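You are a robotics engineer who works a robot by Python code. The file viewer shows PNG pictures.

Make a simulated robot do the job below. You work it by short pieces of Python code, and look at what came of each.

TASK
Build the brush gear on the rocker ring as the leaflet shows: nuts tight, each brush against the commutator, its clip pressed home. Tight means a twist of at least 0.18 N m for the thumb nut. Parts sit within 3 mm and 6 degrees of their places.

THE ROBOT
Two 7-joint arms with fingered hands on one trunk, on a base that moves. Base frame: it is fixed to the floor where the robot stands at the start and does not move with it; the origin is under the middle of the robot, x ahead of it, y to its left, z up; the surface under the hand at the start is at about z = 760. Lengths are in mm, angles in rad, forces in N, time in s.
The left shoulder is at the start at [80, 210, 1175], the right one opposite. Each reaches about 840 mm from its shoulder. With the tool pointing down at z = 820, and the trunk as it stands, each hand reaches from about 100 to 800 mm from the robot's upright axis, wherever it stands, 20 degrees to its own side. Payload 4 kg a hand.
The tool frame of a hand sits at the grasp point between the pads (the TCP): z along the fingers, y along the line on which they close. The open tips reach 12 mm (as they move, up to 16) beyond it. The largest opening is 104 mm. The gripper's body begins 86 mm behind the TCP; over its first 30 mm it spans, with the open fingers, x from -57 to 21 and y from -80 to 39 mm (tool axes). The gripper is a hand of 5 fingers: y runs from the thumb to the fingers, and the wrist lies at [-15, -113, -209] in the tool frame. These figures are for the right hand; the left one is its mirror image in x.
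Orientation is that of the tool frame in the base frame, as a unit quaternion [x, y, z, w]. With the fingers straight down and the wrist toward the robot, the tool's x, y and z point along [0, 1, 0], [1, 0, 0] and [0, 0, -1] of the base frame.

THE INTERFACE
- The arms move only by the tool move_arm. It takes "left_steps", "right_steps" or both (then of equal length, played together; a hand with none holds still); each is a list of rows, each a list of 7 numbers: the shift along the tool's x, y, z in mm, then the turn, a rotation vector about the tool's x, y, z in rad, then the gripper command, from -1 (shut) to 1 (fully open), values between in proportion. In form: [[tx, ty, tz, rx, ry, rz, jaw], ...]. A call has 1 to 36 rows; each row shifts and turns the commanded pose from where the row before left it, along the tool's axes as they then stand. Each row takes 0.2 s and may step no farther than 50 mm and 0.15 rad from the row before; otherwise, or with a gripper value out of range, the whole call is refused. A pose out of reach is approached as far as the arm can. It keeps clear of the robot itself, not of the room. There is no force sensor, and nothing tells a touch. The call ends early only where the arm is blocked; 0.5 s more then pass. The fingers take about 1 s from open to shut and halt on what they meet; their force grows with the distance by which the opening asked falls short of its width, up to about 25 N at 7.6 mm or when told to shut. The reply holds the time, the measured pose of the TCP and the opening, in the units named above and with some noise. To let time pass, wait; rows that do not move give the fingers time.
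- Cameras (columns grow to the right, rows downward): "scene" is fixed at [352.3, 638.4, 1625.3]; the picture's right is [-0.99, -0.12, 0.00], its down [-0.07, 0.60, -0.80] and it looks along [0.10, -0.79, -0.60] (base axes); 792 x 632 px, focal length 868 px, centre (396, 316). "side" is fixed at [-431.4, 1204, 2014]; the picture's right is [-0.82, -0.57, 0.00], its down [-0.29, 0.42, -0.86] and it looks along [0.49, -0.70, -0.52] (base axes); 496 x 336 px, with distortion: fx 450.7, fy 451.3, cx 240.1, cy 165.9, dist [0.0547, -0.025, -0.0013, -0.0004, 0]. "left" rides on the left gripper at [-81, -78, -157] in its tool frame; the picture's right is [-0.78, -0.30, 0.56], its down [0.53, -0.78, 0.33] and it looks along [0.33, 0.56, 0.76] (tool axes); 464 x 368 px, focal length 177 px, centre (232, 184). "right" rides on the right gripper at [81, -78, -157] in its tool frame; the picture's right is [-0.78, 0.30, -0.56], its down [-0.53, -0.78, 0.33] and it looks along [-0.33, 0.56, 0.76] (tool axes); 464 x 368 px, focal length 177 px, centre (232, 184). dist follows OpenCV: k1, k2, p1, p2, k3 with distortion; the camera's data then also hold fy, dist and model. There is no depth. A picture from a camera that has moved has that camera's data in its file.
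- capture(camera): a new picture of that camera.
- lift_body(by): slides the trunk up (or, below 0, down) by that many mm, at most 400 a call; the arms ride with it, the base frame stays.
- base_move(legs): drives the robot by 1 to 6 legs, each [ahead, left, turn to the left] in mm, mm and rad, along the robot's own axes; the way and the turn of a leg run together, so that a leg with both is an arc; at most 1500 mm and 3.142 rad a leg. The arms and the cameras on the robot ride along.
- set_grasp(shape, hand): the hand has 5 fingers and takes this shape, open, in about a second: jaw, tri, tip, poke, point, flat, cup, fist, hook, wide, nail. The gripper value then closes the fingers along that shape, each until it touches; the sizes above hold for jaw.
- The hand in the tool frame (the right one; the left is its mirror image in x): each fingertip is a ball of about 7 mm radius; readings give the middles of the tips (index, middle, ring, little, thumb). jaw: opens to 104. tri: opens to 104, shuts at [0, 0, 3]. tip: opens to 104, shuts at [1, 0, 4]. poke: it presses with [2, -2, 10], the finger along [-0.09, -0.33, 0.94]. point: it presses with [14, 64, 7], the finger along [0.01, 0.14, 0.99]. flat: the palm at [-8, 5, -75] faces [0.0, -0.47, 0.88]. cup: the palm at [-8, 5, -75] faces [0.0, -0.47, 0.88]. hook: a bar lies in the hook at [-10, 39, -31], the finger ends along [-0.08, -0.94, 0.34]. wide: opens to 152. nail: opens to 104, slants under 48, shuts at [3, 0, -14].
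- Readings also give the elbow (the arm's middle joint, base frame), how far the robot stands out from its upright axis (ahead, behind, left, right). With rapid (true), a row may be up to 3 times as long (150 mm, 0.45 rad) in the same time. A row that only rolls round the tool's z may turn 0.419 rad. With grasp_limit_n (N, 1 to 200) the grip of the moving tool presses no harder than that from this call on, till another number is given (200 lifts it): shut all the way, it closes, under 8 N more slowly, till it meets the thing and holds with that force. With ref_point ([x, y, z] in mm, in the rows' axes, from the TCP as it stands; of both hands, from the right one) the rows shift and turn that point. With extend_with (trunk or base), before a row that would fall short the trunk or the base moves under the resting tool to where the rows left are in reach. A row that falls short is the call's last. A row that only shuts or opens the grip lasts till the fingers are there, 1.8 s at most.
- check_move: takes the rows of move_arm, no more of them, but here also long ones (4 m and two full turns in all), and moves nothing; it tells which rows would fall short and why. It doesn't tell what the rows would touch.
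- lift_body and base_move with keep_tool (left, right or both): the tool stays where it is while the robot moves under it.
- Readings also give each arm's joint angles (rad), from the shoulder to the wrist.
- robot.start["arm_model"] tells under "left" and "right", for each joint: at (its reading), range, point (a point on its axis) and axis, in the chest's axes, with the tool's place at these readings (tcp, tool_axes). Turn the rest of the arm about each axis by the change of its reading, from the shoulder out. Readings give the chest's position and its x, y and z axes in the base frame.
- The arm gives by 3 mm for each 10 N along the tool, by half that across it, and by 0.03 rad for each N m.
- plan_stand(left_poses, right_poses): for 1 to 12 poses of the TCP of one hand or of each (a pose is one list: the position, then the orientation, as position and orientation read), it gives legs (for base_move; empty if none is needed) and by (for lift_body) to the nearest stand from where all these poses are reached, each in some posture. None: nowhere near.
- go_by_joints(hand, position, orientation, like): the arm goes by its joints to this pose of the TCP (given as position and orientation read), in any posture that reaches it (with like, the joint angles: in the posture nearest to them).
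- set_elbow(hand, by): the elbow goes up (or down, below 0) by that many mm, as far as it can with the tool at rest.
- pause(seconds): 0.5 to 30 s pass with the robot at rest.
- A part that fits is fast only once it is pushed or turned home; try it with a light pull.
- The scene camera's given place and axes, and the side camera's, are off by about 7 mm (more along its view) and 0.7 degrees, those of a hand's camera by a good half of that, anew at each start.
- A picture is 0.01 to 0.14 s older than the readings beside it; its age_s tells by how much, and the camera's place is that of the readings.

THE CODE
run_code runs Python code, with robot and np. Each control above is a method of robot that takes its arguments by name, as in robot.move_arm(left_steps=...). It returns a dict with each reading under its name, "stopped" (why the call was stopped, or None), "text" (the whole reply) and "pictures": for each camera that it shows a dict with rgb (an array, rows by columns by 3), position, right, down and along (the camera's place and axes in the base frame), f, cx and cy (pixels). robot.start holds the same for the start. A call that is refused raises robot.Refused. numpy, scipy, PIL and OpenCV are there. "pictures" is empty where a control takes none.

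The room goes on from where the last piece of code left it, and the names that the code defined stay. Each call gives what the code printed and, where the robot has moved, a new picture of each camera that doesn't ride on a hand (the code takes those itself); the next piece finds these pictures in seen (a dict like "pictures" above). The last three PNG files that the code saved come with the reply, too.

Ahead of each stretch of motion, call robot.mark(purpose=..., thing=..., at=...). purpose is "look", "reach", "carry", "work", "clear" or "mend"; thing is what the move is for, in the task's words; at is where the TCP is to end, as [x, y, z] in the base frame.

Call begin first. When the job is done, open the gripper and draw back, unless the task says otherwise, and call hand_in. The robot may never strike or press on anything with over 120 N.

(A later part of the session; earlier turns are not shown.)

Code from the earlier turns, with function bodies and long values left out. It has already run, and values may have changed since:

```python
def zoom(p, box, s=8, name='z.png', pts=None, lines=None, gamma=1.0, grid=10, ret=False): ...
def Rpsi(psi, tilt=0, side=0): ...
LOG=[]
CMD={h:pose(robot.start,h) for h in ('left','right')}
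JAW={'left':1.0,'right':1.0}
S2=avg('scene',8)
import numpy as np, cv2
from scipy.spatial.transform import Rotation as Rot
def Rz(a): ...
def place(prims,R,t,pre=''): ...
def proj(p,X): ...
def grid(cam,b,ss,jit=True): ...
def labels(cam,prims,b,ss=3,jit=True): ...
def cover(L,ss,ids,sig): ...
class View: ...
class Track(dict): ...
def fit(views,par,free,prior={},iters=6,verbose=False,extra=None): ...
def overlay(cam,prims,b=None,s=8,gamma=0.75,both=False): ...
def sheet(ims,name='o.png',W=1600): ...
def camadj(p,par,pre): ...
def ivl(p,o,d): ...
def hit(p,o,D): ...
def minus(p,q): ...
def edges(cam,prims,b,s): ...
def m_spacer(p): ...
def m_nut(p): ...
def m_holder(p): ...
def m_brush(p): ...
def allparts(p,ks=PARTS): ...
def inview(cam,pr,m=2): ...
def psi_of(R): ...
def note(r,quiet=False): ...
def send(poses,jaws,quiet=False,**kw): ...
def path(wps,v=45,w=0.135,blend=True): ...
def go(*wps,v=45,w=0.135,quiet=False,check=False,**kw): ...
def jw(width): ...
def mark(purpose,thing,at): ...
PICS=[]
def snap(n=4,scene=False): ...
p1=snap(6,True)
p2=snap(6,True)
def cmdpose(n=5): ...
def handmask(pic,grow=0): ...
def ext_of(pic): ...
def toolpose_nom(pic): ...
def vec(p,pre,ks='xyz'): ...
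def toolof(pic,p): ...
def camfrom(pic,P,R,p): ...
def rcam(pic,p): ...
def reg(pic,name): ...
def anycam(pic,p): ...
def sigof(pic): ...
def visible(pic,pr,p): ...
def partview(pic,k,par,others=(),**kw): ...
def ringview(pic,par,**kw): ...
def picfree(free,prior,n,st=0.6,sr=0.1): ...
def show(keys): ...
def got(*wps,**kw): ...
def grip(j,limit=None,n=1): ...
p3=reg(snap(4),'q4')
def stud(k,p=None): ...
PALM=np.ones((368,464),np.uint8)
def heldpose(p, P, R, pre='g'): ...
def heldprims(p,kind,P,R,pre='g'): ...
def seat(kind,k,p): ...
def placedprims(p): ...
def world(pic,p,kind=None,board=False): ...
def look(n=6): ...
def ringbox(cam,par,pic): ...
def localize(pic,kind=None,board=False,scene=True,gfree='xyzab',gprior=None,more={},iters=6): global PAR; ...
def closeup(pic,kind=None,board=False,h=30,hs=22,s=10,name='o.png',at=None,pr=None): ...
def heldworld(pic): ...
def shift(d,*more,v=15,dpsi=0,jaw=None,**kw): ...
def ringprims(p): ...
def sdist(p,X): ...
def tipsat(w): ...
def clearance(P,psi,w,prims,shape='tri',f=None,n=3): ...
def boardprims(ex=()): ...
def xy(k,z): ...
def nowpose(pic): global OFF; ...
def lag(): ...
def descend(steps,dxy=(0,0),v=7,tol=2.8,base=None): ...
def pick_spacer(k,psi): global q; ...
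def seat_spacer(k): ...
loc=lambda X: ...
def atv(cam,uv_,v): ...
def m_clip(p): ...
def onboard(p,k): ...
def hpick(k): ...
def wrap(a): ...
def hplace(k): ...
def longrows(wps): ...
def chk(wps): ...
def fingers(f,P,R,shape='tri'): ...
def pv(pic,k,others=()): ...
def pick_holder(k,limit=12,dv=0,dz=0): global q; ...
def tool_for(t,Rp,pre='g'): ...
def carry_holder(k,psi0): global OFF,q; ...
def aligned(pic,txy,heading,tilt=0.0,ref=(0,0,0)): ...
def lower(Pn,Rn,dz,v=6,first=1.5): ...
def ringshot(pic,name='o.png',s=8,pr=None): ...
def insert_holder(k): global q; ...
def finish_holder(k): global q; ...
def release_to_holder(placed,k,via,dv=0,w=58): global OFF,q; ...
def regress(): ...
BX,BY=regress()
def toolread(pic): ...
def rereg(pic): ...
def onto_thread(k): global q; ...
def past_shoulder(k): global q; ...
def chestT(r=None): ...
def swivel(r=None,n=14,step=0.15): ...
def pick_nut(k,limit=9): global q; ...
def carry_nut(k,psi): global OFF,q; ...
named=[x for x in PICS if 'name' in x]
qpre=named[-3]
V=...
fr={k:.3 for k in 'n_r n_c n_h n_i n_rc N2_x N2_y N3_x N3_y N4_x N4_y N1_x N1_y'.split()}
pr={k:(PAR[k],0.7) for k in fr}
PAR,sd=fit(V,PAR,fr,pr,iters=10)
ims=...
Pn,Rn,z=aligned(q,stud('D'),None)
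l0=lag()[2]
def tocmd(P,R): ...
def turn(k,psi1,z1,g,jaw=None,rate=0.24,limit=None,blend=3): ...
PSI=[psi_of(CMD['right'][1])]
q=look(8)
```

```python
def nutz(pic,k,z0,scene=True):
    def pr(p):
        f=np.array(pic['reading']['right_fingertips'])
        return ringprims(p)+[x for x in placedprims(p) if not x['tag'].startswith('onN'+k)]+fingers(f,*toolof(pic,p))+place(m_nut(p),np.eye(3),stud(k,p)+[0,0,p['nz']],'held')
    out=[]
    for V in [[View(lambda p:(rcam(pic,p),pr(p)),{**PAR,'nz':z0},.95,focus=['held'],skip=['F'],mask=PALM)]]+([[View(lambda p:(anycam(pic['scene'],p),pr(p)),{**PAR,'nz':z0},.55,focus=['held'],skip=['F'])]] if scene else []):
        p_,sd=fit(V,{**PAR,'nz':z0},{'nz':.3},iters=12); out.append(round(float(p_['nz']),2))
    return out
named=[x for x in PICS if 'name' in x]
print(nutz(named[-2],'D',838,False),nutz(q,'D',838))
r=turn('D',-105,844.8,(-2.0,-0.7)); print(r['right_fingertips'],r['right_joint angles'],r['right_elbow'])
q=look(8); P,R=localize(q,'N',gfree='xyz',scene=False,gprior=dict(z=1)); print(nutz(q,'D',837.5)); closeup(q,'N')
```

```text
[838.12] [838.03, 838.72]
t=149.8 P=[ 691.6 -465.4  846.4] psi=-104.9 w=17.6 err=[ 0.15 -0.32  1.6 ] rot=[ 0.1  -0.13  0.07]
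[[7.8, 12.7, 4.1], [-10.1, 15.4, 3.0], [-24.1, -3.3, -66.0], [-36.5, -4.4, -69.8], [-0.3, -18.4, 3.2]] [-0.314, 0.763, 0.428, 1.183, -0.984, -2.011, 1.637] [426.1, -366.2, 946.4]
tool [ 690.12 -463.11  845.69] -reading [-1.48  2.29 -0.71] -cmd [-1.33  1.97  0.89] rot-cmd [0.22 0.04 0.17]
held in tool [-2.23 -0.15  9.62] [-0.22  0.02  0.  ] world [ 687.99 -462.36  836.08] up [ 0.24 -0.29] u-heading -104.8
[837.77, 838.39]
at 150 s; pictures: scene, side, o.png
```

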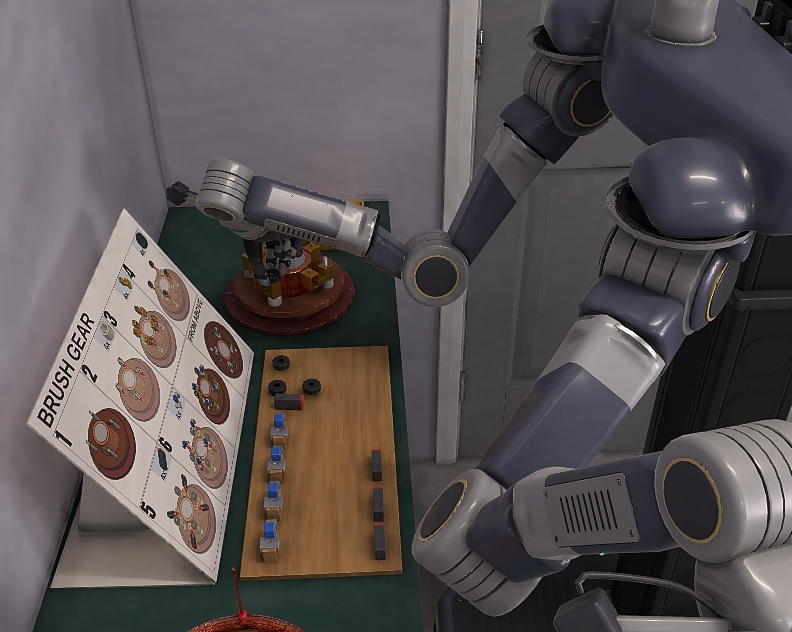

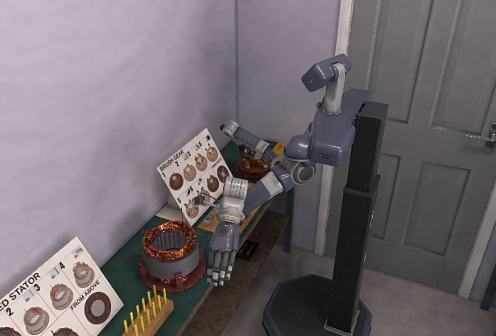

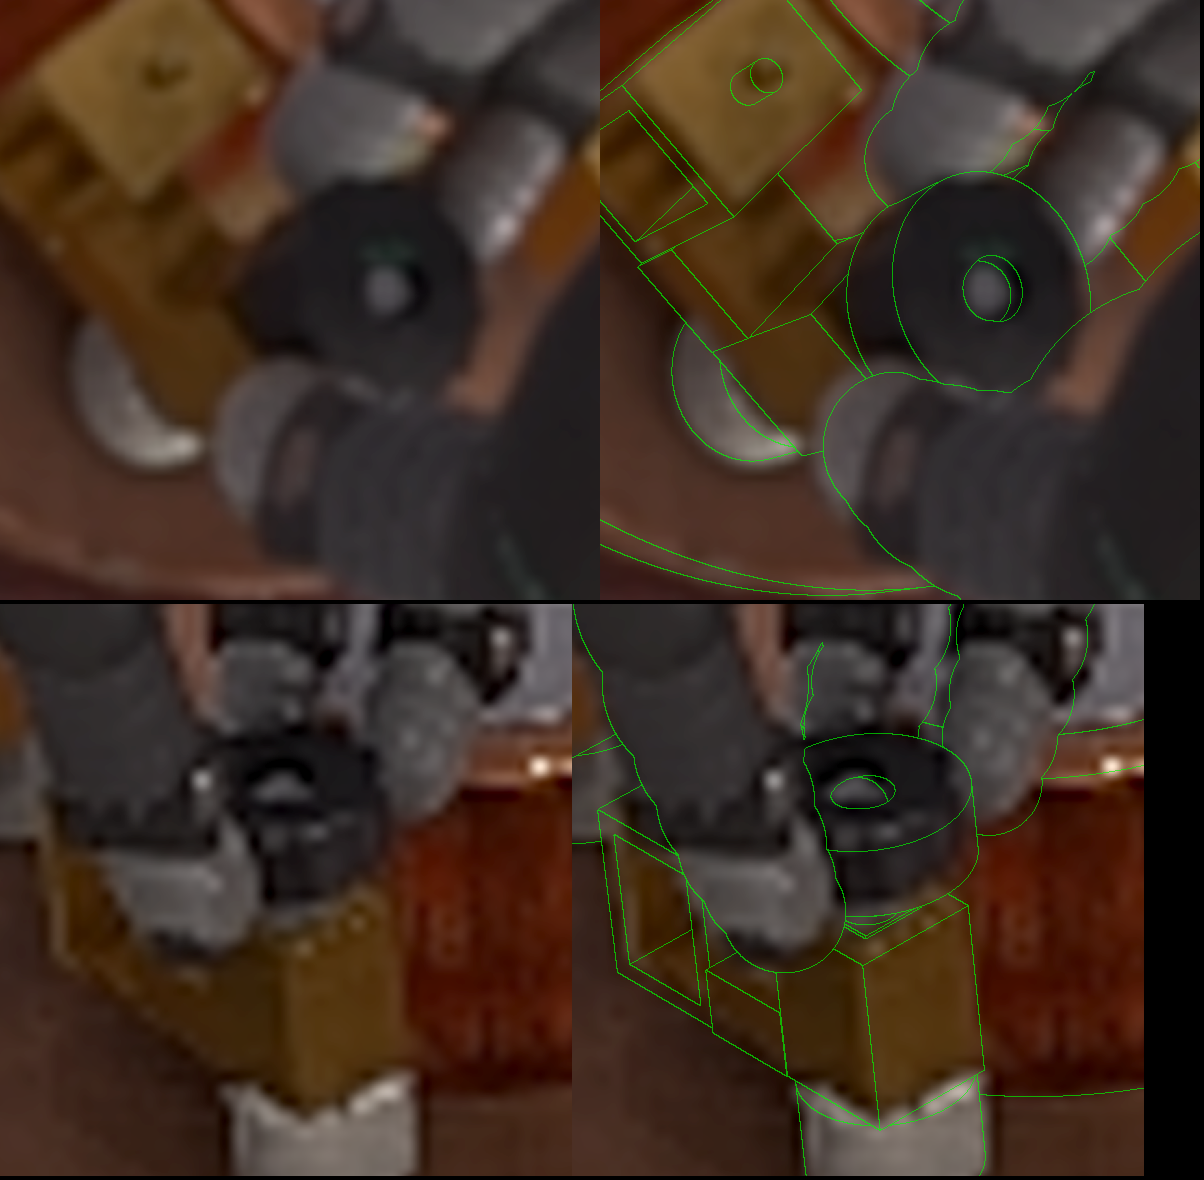

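```python
def arc(k,psi0,psi1,zf,g,rate):
    d=np.radians(psi1-psi0); n=max(3,int(np.ceil(abs(d)/rate-1e-6)))
    w=np.ones(n+1); w[0]=w[-1]=0.5; ts=np.cumsum(w)/w.sum(); S=stud(k); ps=[]
    for t in ts:
        R=Rpsi(psi0+(psi1-psi0)*t); ps.append((tocmd(S+[0,0,zf(t)]-R@[g[0],g[1],0],R),R))
    return ps
def stroke(k,a,b,z,g=(-1.5,-0.6),limit=15,pitch=1.25,rate=0.27,up=4,wopen=33):
    """open, swing back to a, close at height z, turn clockwise to b"""
    P0,R0_=CMD['right']; jo=jw(wopen)
    back=arc(k,PSI[0],a,lambda t:P0[2]+(z-P0[2])*t+up*min(1,5*t,5*(1-t)),g,0.36)
    fw=arc(k,a,b,lambda t:z-0.5*min(1,4*t)-pitch*(a-b)/360*t,g,rate)
    ps=[(P0,R0_)]+back+[back[-1]]+fw; js=[jo]*(1+len(back))+[-1]*(1+len(fw)); assert len(ps)<=36,len(ps)
    r=send(ps,js,grasp_limit_n=limit); PSI[0]=b; print(r['right_fingertips'],r['right_joint angles']); return r
def nutcheck(k,z0,name='o.png'):
    global q
    q=look(8); P,R=localize(q); z=nutz(q,k,z0); print('nut z',z)
    f=np.array(q['reading']['right_fingertips'])
    closeup(q,at=stud(k)+[0,0,842],pr=ringprims(PAR)+placedprims(PAR)+fingers(f,P,R)+place(m_nut(PAR),np.eye(3),stud(k)+[0,0,z[0]],'held'),name=name); return z
r=stroke('D',135,-100,848.6)
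z=nutcheck('D',837.3)
```

```text
Traceback (most recent call last):
  File "code68", line 20, in <module>
    r=stroke('D',135,-100,848.6)
  File "code68", line 14, in stroke
    r=send(ps,js,grasp_limit_n=limit); PSI[0]=b; print(r['right_fingertips'],r['right_joint angles']); return r
  File "code13", line 15, in send
    rows=torows('right',poses[i:i+36],jaws[i:i+36]); r=robot.move_arm(right_steps=rows,**kw)
                                                       ~~~~~~~~~~~~~~^^^^^^^^^^^^^^^^^^^^^^^
Refused: row 3 steps farther than a row can; nothing moved
at 150 s; pictures: scene, side
```

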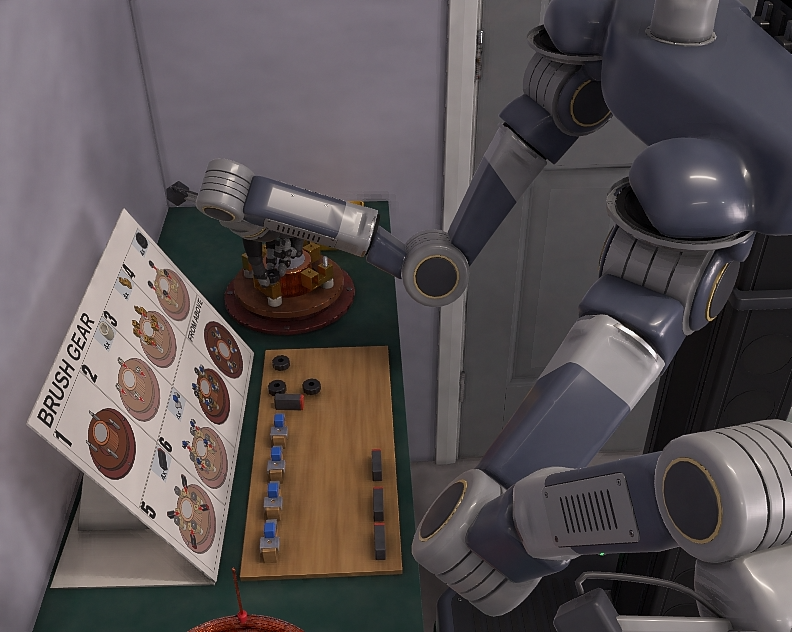

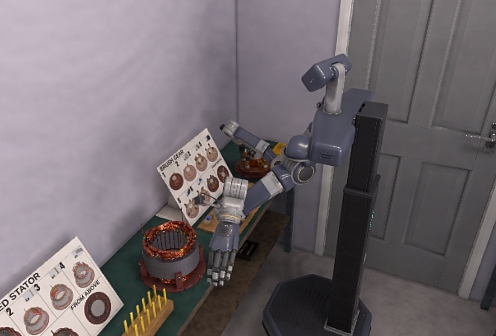

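```python
def arc(k,psi0,psi1,zf,g,rate):
    d=abs(np.radians(psi1-psi0)); n=max(1,int(np.ceil((d-0.28)/rate-1e-6)))
    w=np.array([0.14]+[(d-0.28)/n]*n+[0.14]); ts=np.cumsum(w)/w.sum(); S=stud(k); ps=[]
    for i,t in enumerate(ts):
        R=Rpsi(psi0+(psi1-psi0)*t); ps.append((tocmd(S+[0,0,zf(t,i==len(ts)-1)]-R@[g[0],g[1],0],R),R))
    return ps
def stroke(k,a,b,z,g=(-1.5,-0.6),limit=15,pitch=1.25,rate=0.27,up=3.5,wopen=33):
    """open, swing back to a, close at height z, turn clockwise to b"""
    P0,R0_=CMD['right']; jo=jw(wopen)
    back=arc(k,PSI[0],a,lambda t,last:z+(0 if last else up),g,0.36)
    fw=arc(k,a,b,lambda t,last:z-0.5-pitch*(a-b)/360*t,g,rate)
    ps=[(P0,R0_)]+back+[back[-1]]+fw; js=[jo]*(1+len(back))+[-1]*(1+len(fw)); assert len(ps)<=36,len(ps)
    r=send(ps,js,grasp_limit_n=limit); PSI[0]=b; print(r['right_fingertips'],r['right_joint angles']); return r
r=stroke('D',135,-100,848.6)
z=nutcheck('D',837.3)
```

```text
t=159.2 P=[ 691.6 -464.7  846.3] psi=-100.0 w=19.0 err=[ 0.49 -0.04 -0.98] rot=[-0.33  0.14  0.02]
[[8.8, 12.5, 4.1], [-9.7, 15.9, 2.8], [-24.1, -3.3, -66.0], [-37.5, -7.4, -71.3], [0.4, -17.7, 2.2]] [-0.279, 0.726, 0.337, 1.222, -0.93, -2.011, 1.583]
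tool [ 691.81 -462.19  845.44] -reading [ 0.21  2.51 -0.86] -cmd [ 0.7   2.47 -1.84] rot-cmd [-0.19  0.36  0.05]
nut z [837.59, 837.79]
at 159 s; pictures: scene, side, o.png
```

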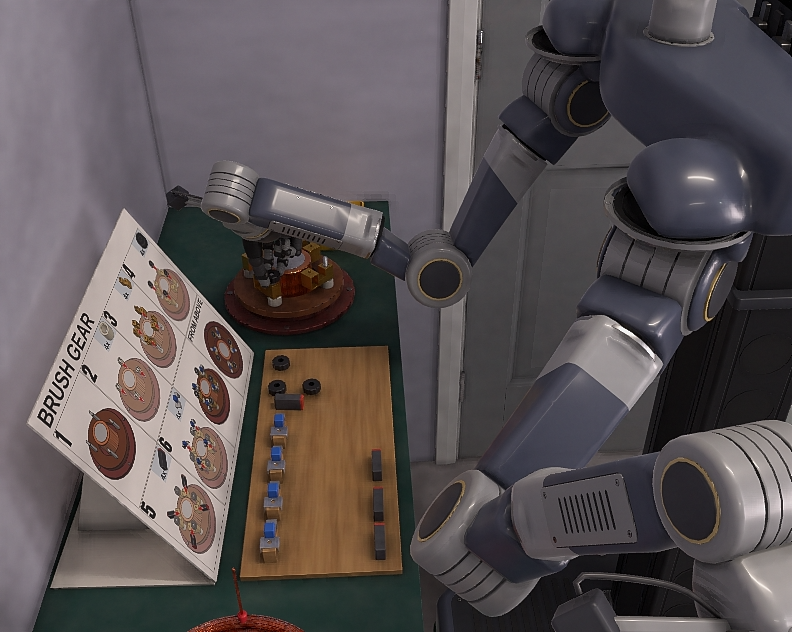

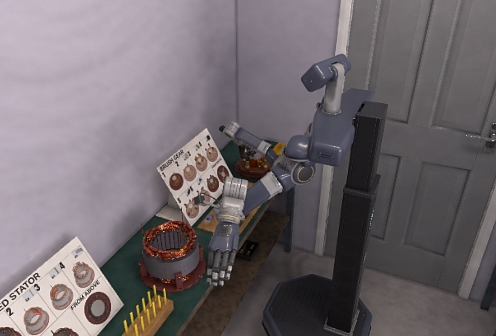

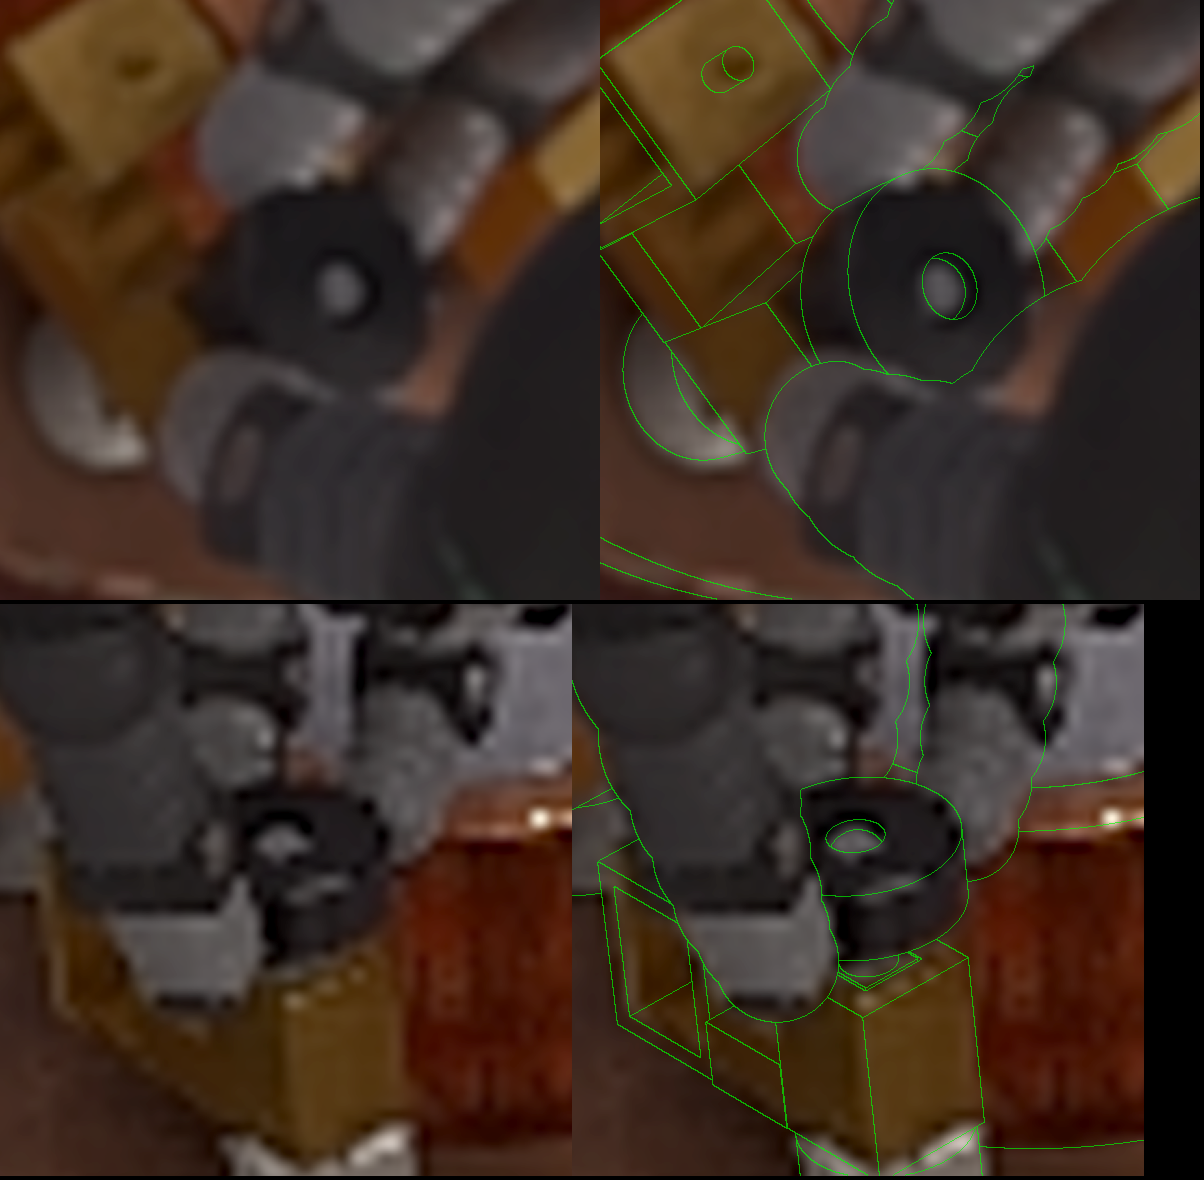

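```python
named=[x for x in PICS if 'name' in x]
qq=look(16)
ims=[zoom(x['scene'],(258,266,288,298),16,ret=True,gamma=.5,grid=5) for x in (named[-3],named[-2],qq)]
for x in (named[-3],named[-2],named[-1]):
    c=proj(rcam(x,PAR),stud('D')+[0,0,845]).astype(int); ims.append(zoom(x,(c[0]-20,c[1]-20,c[0]+20,c[1]+20),12,ret=True,gamma=.45,grid=5))
sheet(ims,W=1500)
```

```text
at 159 s; pictures: o.png
```

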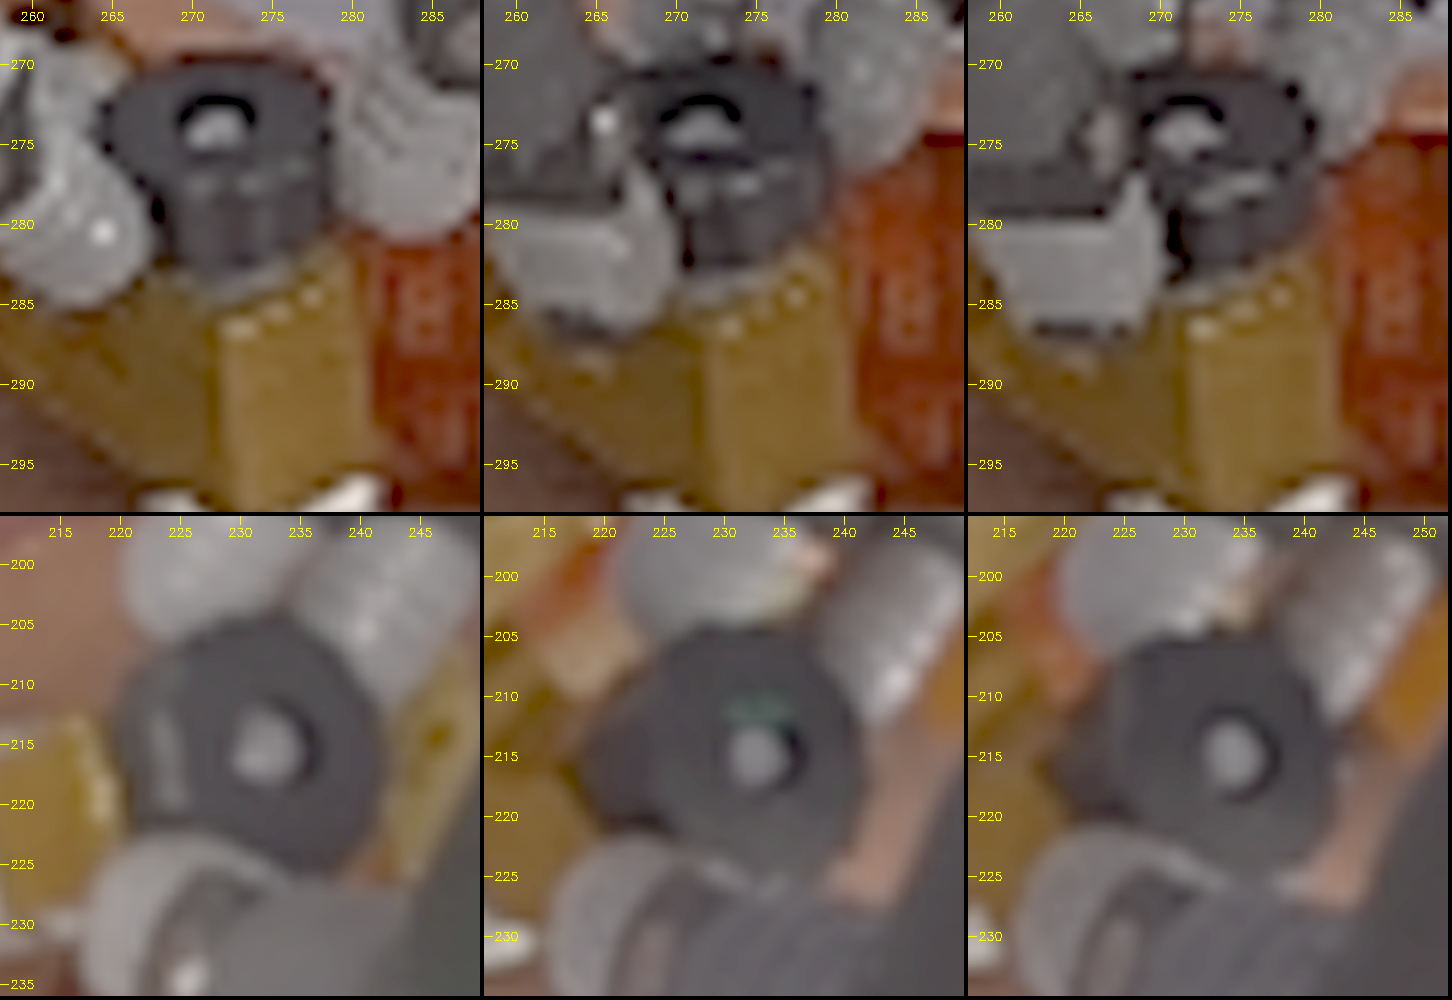

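```python
r=shift([0,0,4],v=2); print(r['right_fingertips'])
z=nutcheck('D',838.5,'a.png')
ims=[zoom(x['scene'],(258,266,288,298),16,ret=True,gamma=.5,grid=5) for x in (qq,q)]
sheet(ims)
```

```text
t=159.9 P=[ 693.7 -464.7  847.7] psi=-100.2 w=18.9 err=[ 2.59 -0.04 -3.58] rot=[-0.21  0.25 -0.21]
[[8.8, 12.5, 4.1], [-9.7, 15.9, 2.8], [-24.1, -3.3, -66.0], [-37.5, -7.4, -71.3], [1.4, -19.0, 2.6]]
tool [ 691.6  -462.61  846.45] -reading [-2.1   2.09 -1.25] -cmd [ 0.49  2.05 -4.84] rot-cmd [-0.12  0.47 -0.08]
nut z [837.5, 837.74]
at 160 s; pictures: scene, side, a.png, o.png
```

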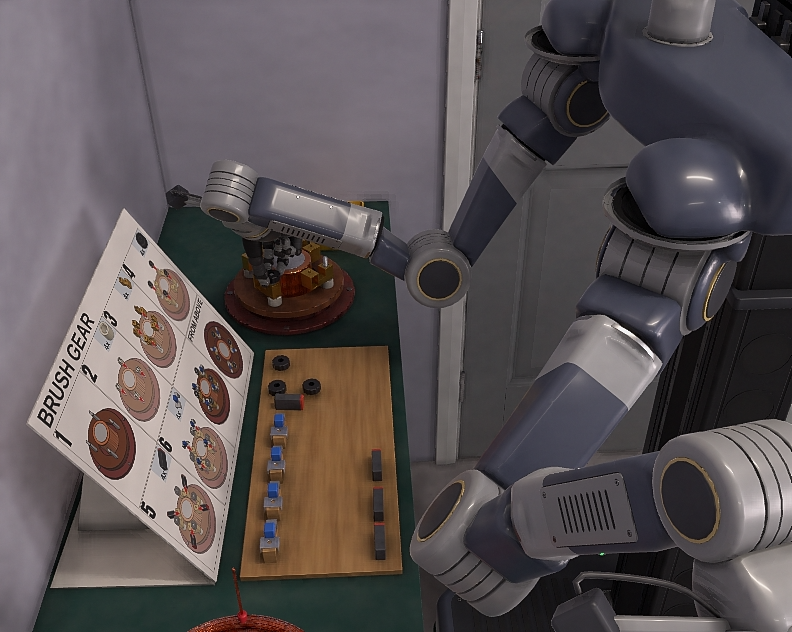

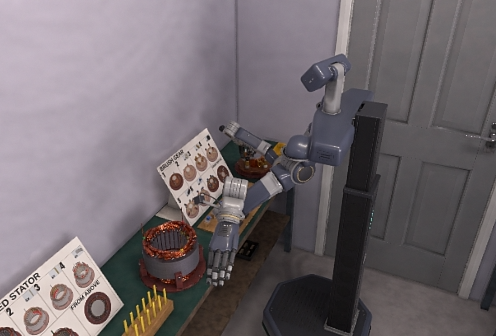

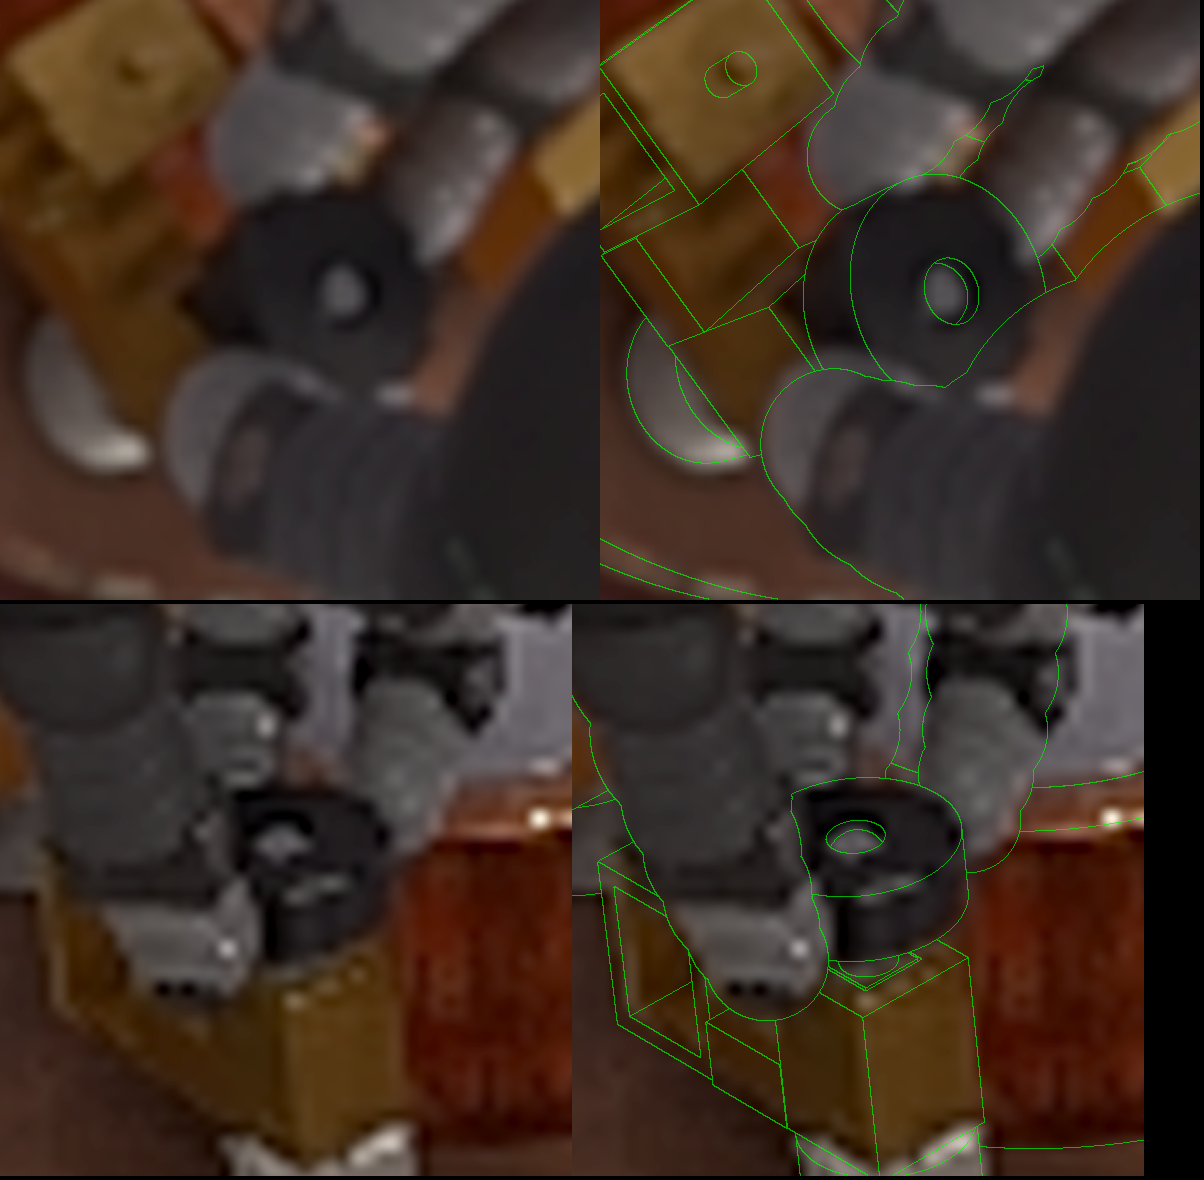

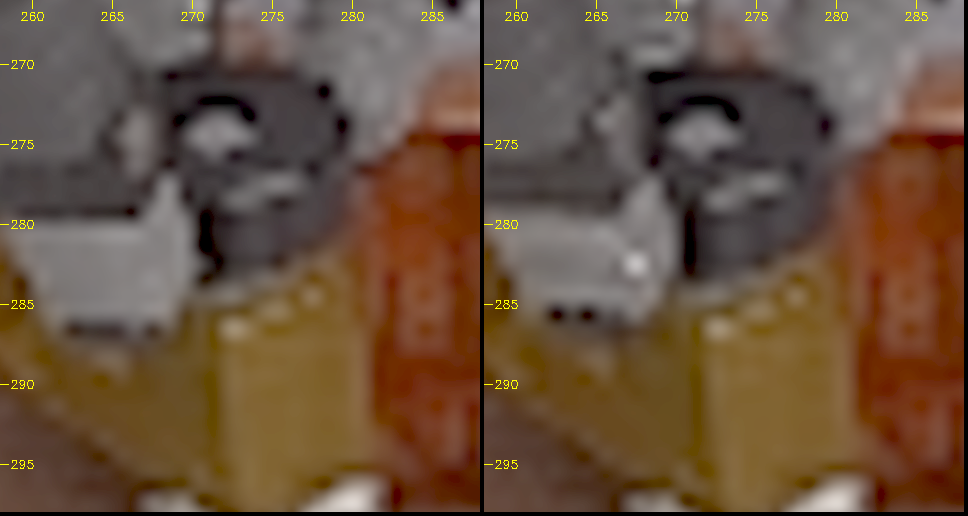

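```python
r=stroke('D',135,-95,849.8,pitch=1.0)
z=nutcheck('D',837,'a.png')
r=stroke('D',135,-95,z[0]+12.2,pitch=1.0)
z=nutcheck('D',836.3)
named=[x for x in PICS if 'name' in x]
sheet([zoom(x['scene'],(258,266,288,298),16,ret=True,gamma=.5,grid=5) for x in named[-3:]],'b.png')
```

```text
t=168.9 P=[ 691.4 -463.3  848. ] psi=-95.2 w=18.5 err=[ 0.19  1.16 -0.66] rot=[-0.12 -0.11 -0.16]
[[8.6, 12.9, 3.7], [-9.4, 17.1, 3.0], [-25.1, -4.6, -64.2], [-36.4, -4.8, -70.8], [1.8, -18.2, 2.5]] [-0.23, 0.679, 0.23, 1.285, -0.857, -2.012, 1.534]
tool [ 690.59 -461.92  847.21] -reading [-0.81  1.38 -0.79] -cmd [-0.62  2.54 -1.45] rot-cmd [ 0.01  0.06 -0.02]
nut z [837.27, 837.01]
t=177.7 P=[ 692.  -465.7  849.1] psi=-95.0 w=18.0 err=[ 0.79 -1.24  0.77] rot=[ 0.1  -0.23 -0.04]
[[9.8, 11.9, 2.9], [-9.9, 15.5, 3.1], [-25.1, -4.6, -64.2], [-38.0, -5.1, -71.7], [-0.5, -19.0, 3.3]] [-0.223, 0.679, 0.225, 1.286, -0.852, -2.012, 1.532]
tool [ 691.31 -463.3   848.03] -reading [-0.69  2.4  -1.07] -cmd [ 0.1   1.16 -0.3 ] rot-cmd [ 0.19 -0.12 -0.05]
nut z [836.49, 835.87]
at 178 s; pictures: scene, side, a.png, o.png, b.png
```

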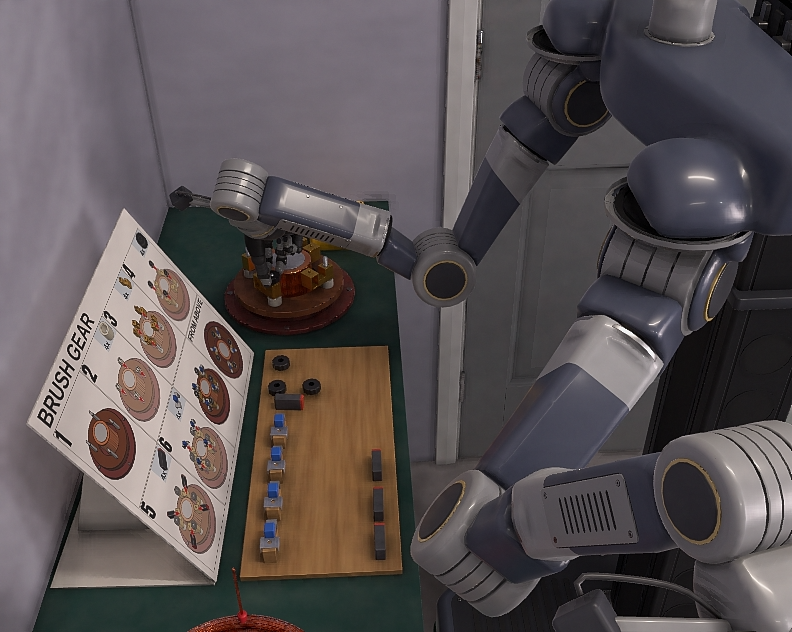

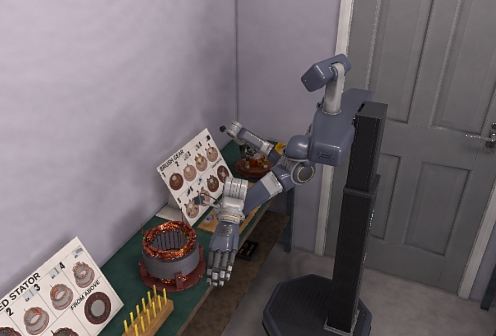

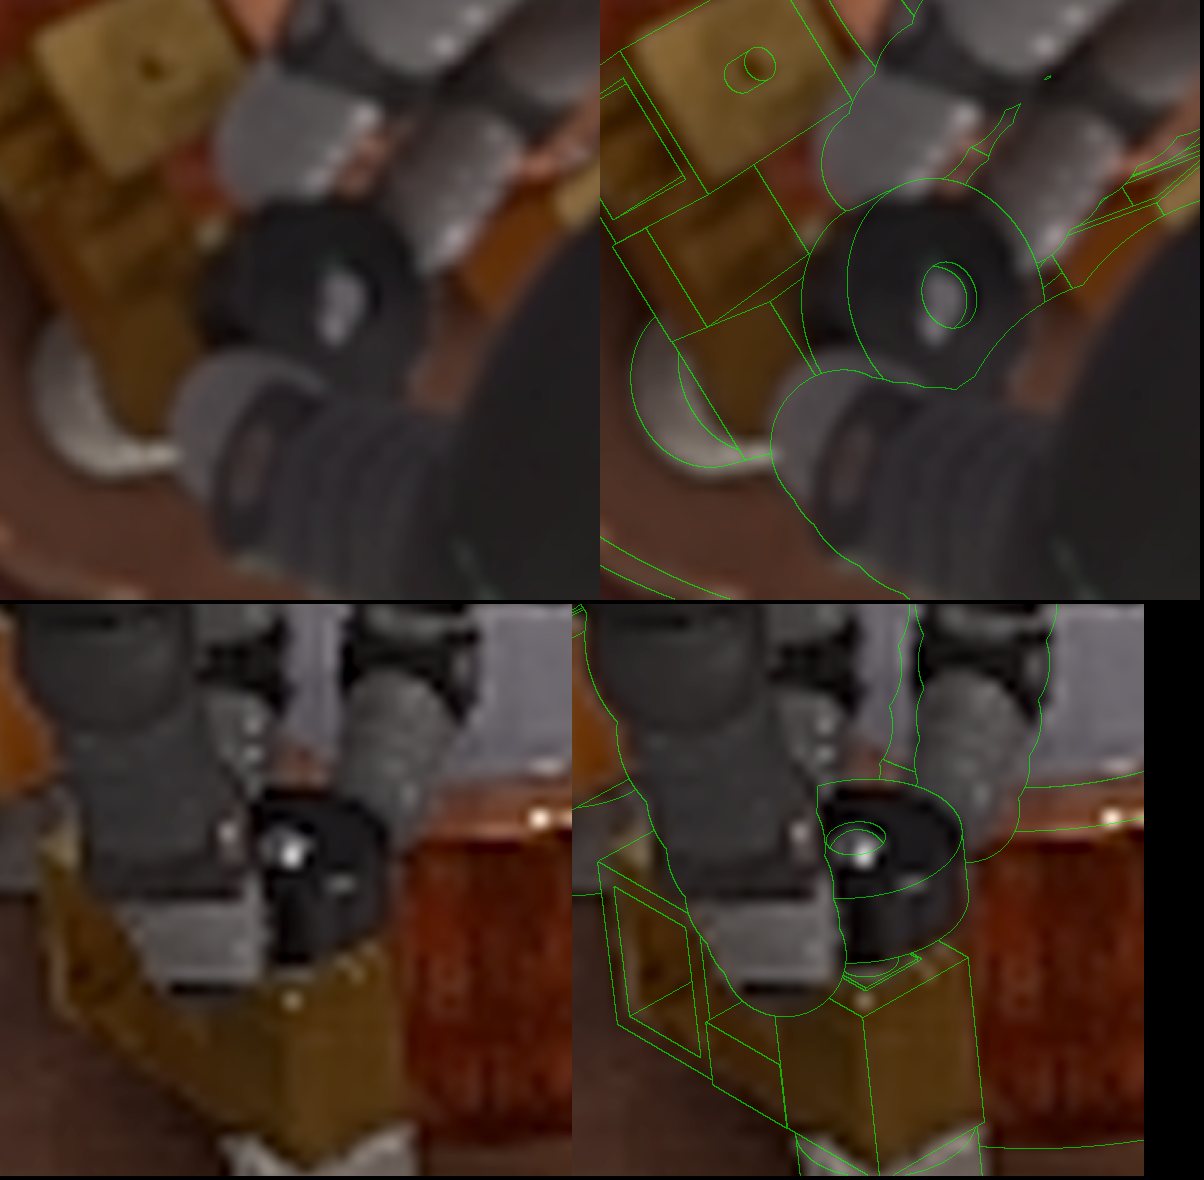

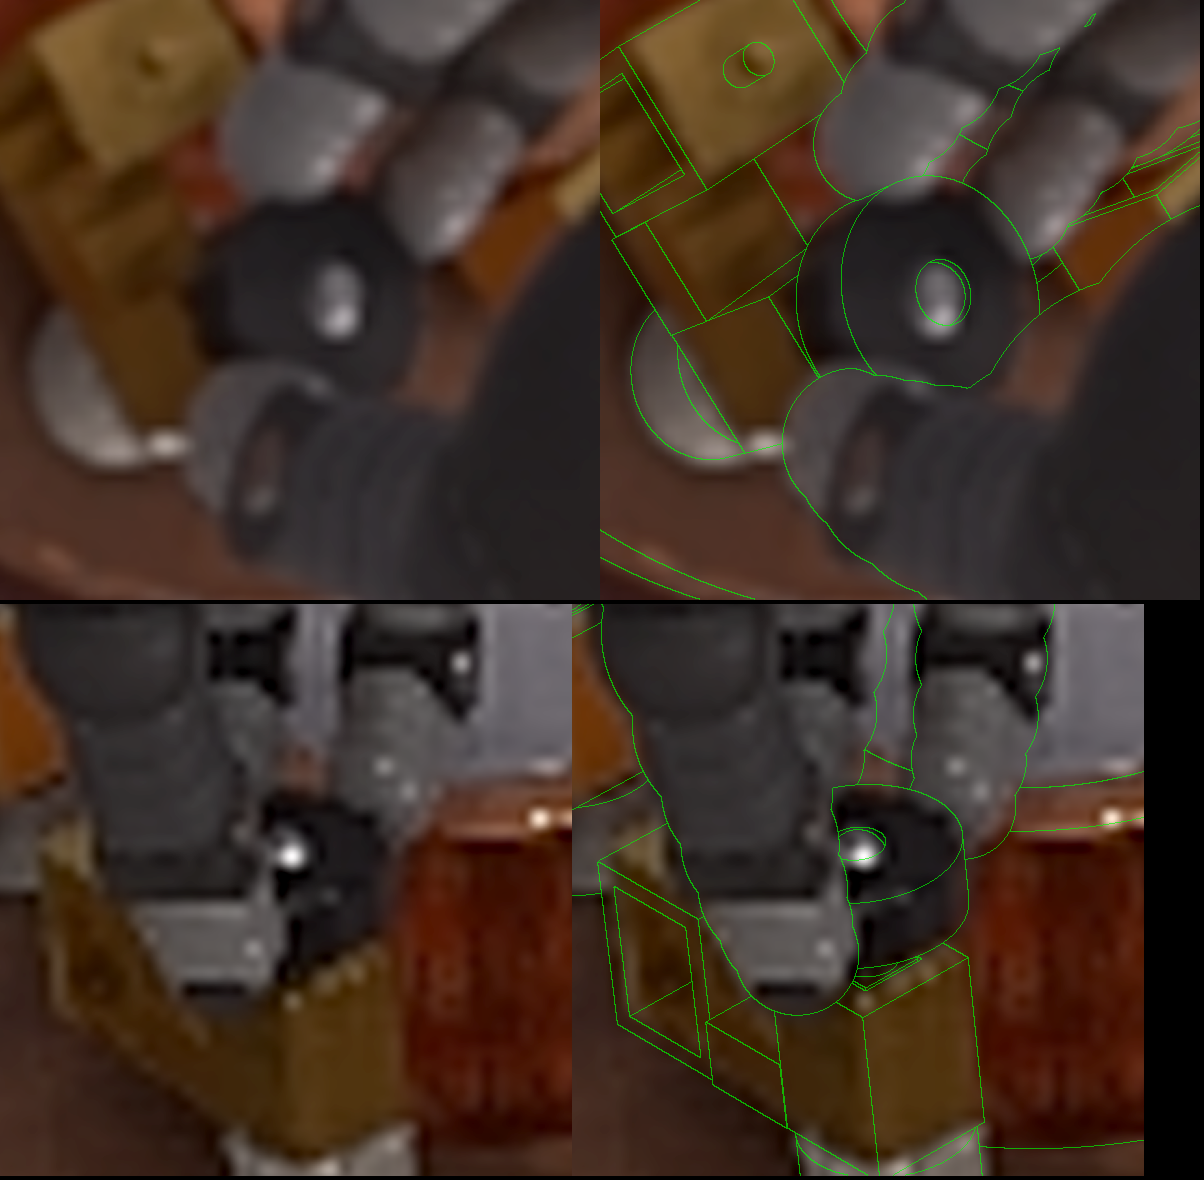

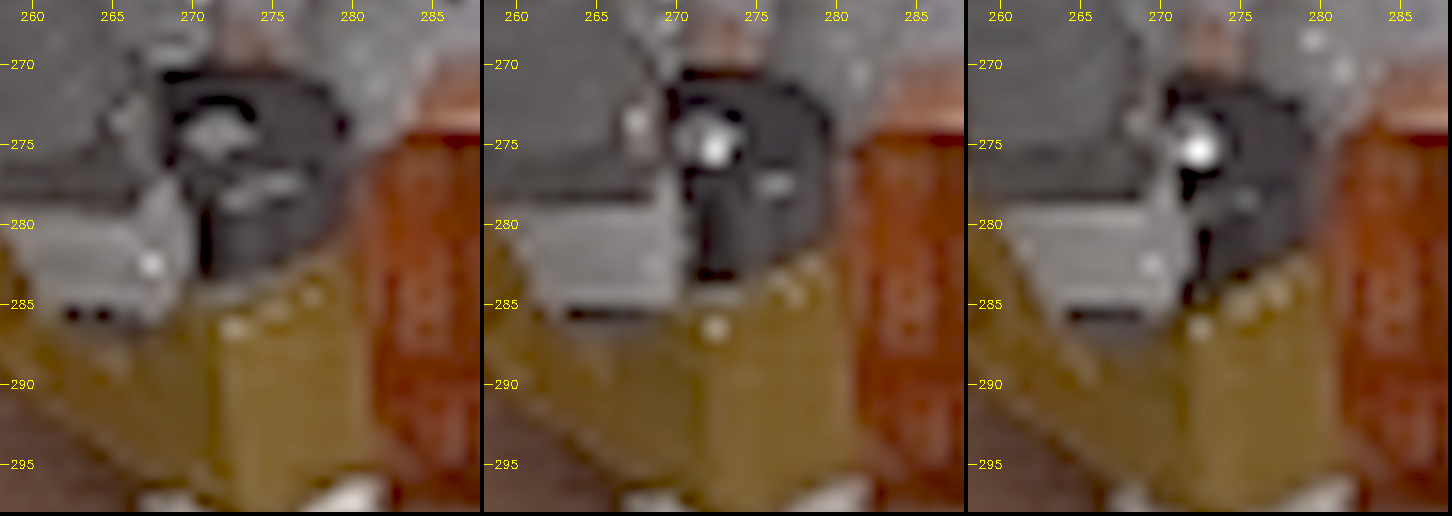

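```python
zs=[836.2]
for i in range(2):
    r=stroke('D',140,-100,zs[-1]+12.2)
    z=nutcheck('D',zs[-1]-0.8); zs.append(zs[-1]-0.83)
named=[x for x in PICS if 'name' in x]
sheet([zoom(x['scene'],(258,266,288,298),16,ret=True,gamma=.5,grid=5) for x in named[-3:]],'b.png')
```

```text
t=186.8 P=[ 692.  -465.   847.8] psi=-100.0 w=19.6 err=[ 0.89 -0.34  0.73] rot=[-0.26 -0.32  0.02]
[[9.4, 13.5, 2.2], [-9.8, 17.3, 2.6], [-25.1, -5.1, -64.8], [-38.0, -5.1, -71.7], [0.9, -16.7, 2.8]] [-0.279, 0.721, 0.332, 1.236, -0.925, -2.011, 1.585]
tool [ 691.64 -462.24  846.91] -reading [-0.36  2.76 -0.89] -cmd [ 0.53  2.42 -0.15] rot-cmd [-0.07 -0.22  0.15]
nut z [834.43, 835.4]
t=196.0 P=[ 693.  -465.6  846.8] psi=-99.9 w=17.4 err=[ 1.89 -0.94  0.56] rot=[-0.37 -0.31  0.13]
[[7.6, 11.5, 3.3], [-8.7, 16.3, 4.1], [-26.1, -3.5, -65.6], [-36.8, -4.6, -69.8], [-0.6, -18.8, 3.4]] [-0.264, 0.716, 0.309, 1.234, -0.911, -2.014, 1.587]
tool [ 692.2  -463.62  845.49] -reading [-0.8   1.98 -1.31] -cmd [ 1.09  1.04 -0.75] rot-cmd [-0.11 -0.07  0.3 ]
nut z [832.41, 835.07]
at 196 s; pictures: scene, side, o.png, b.png
```

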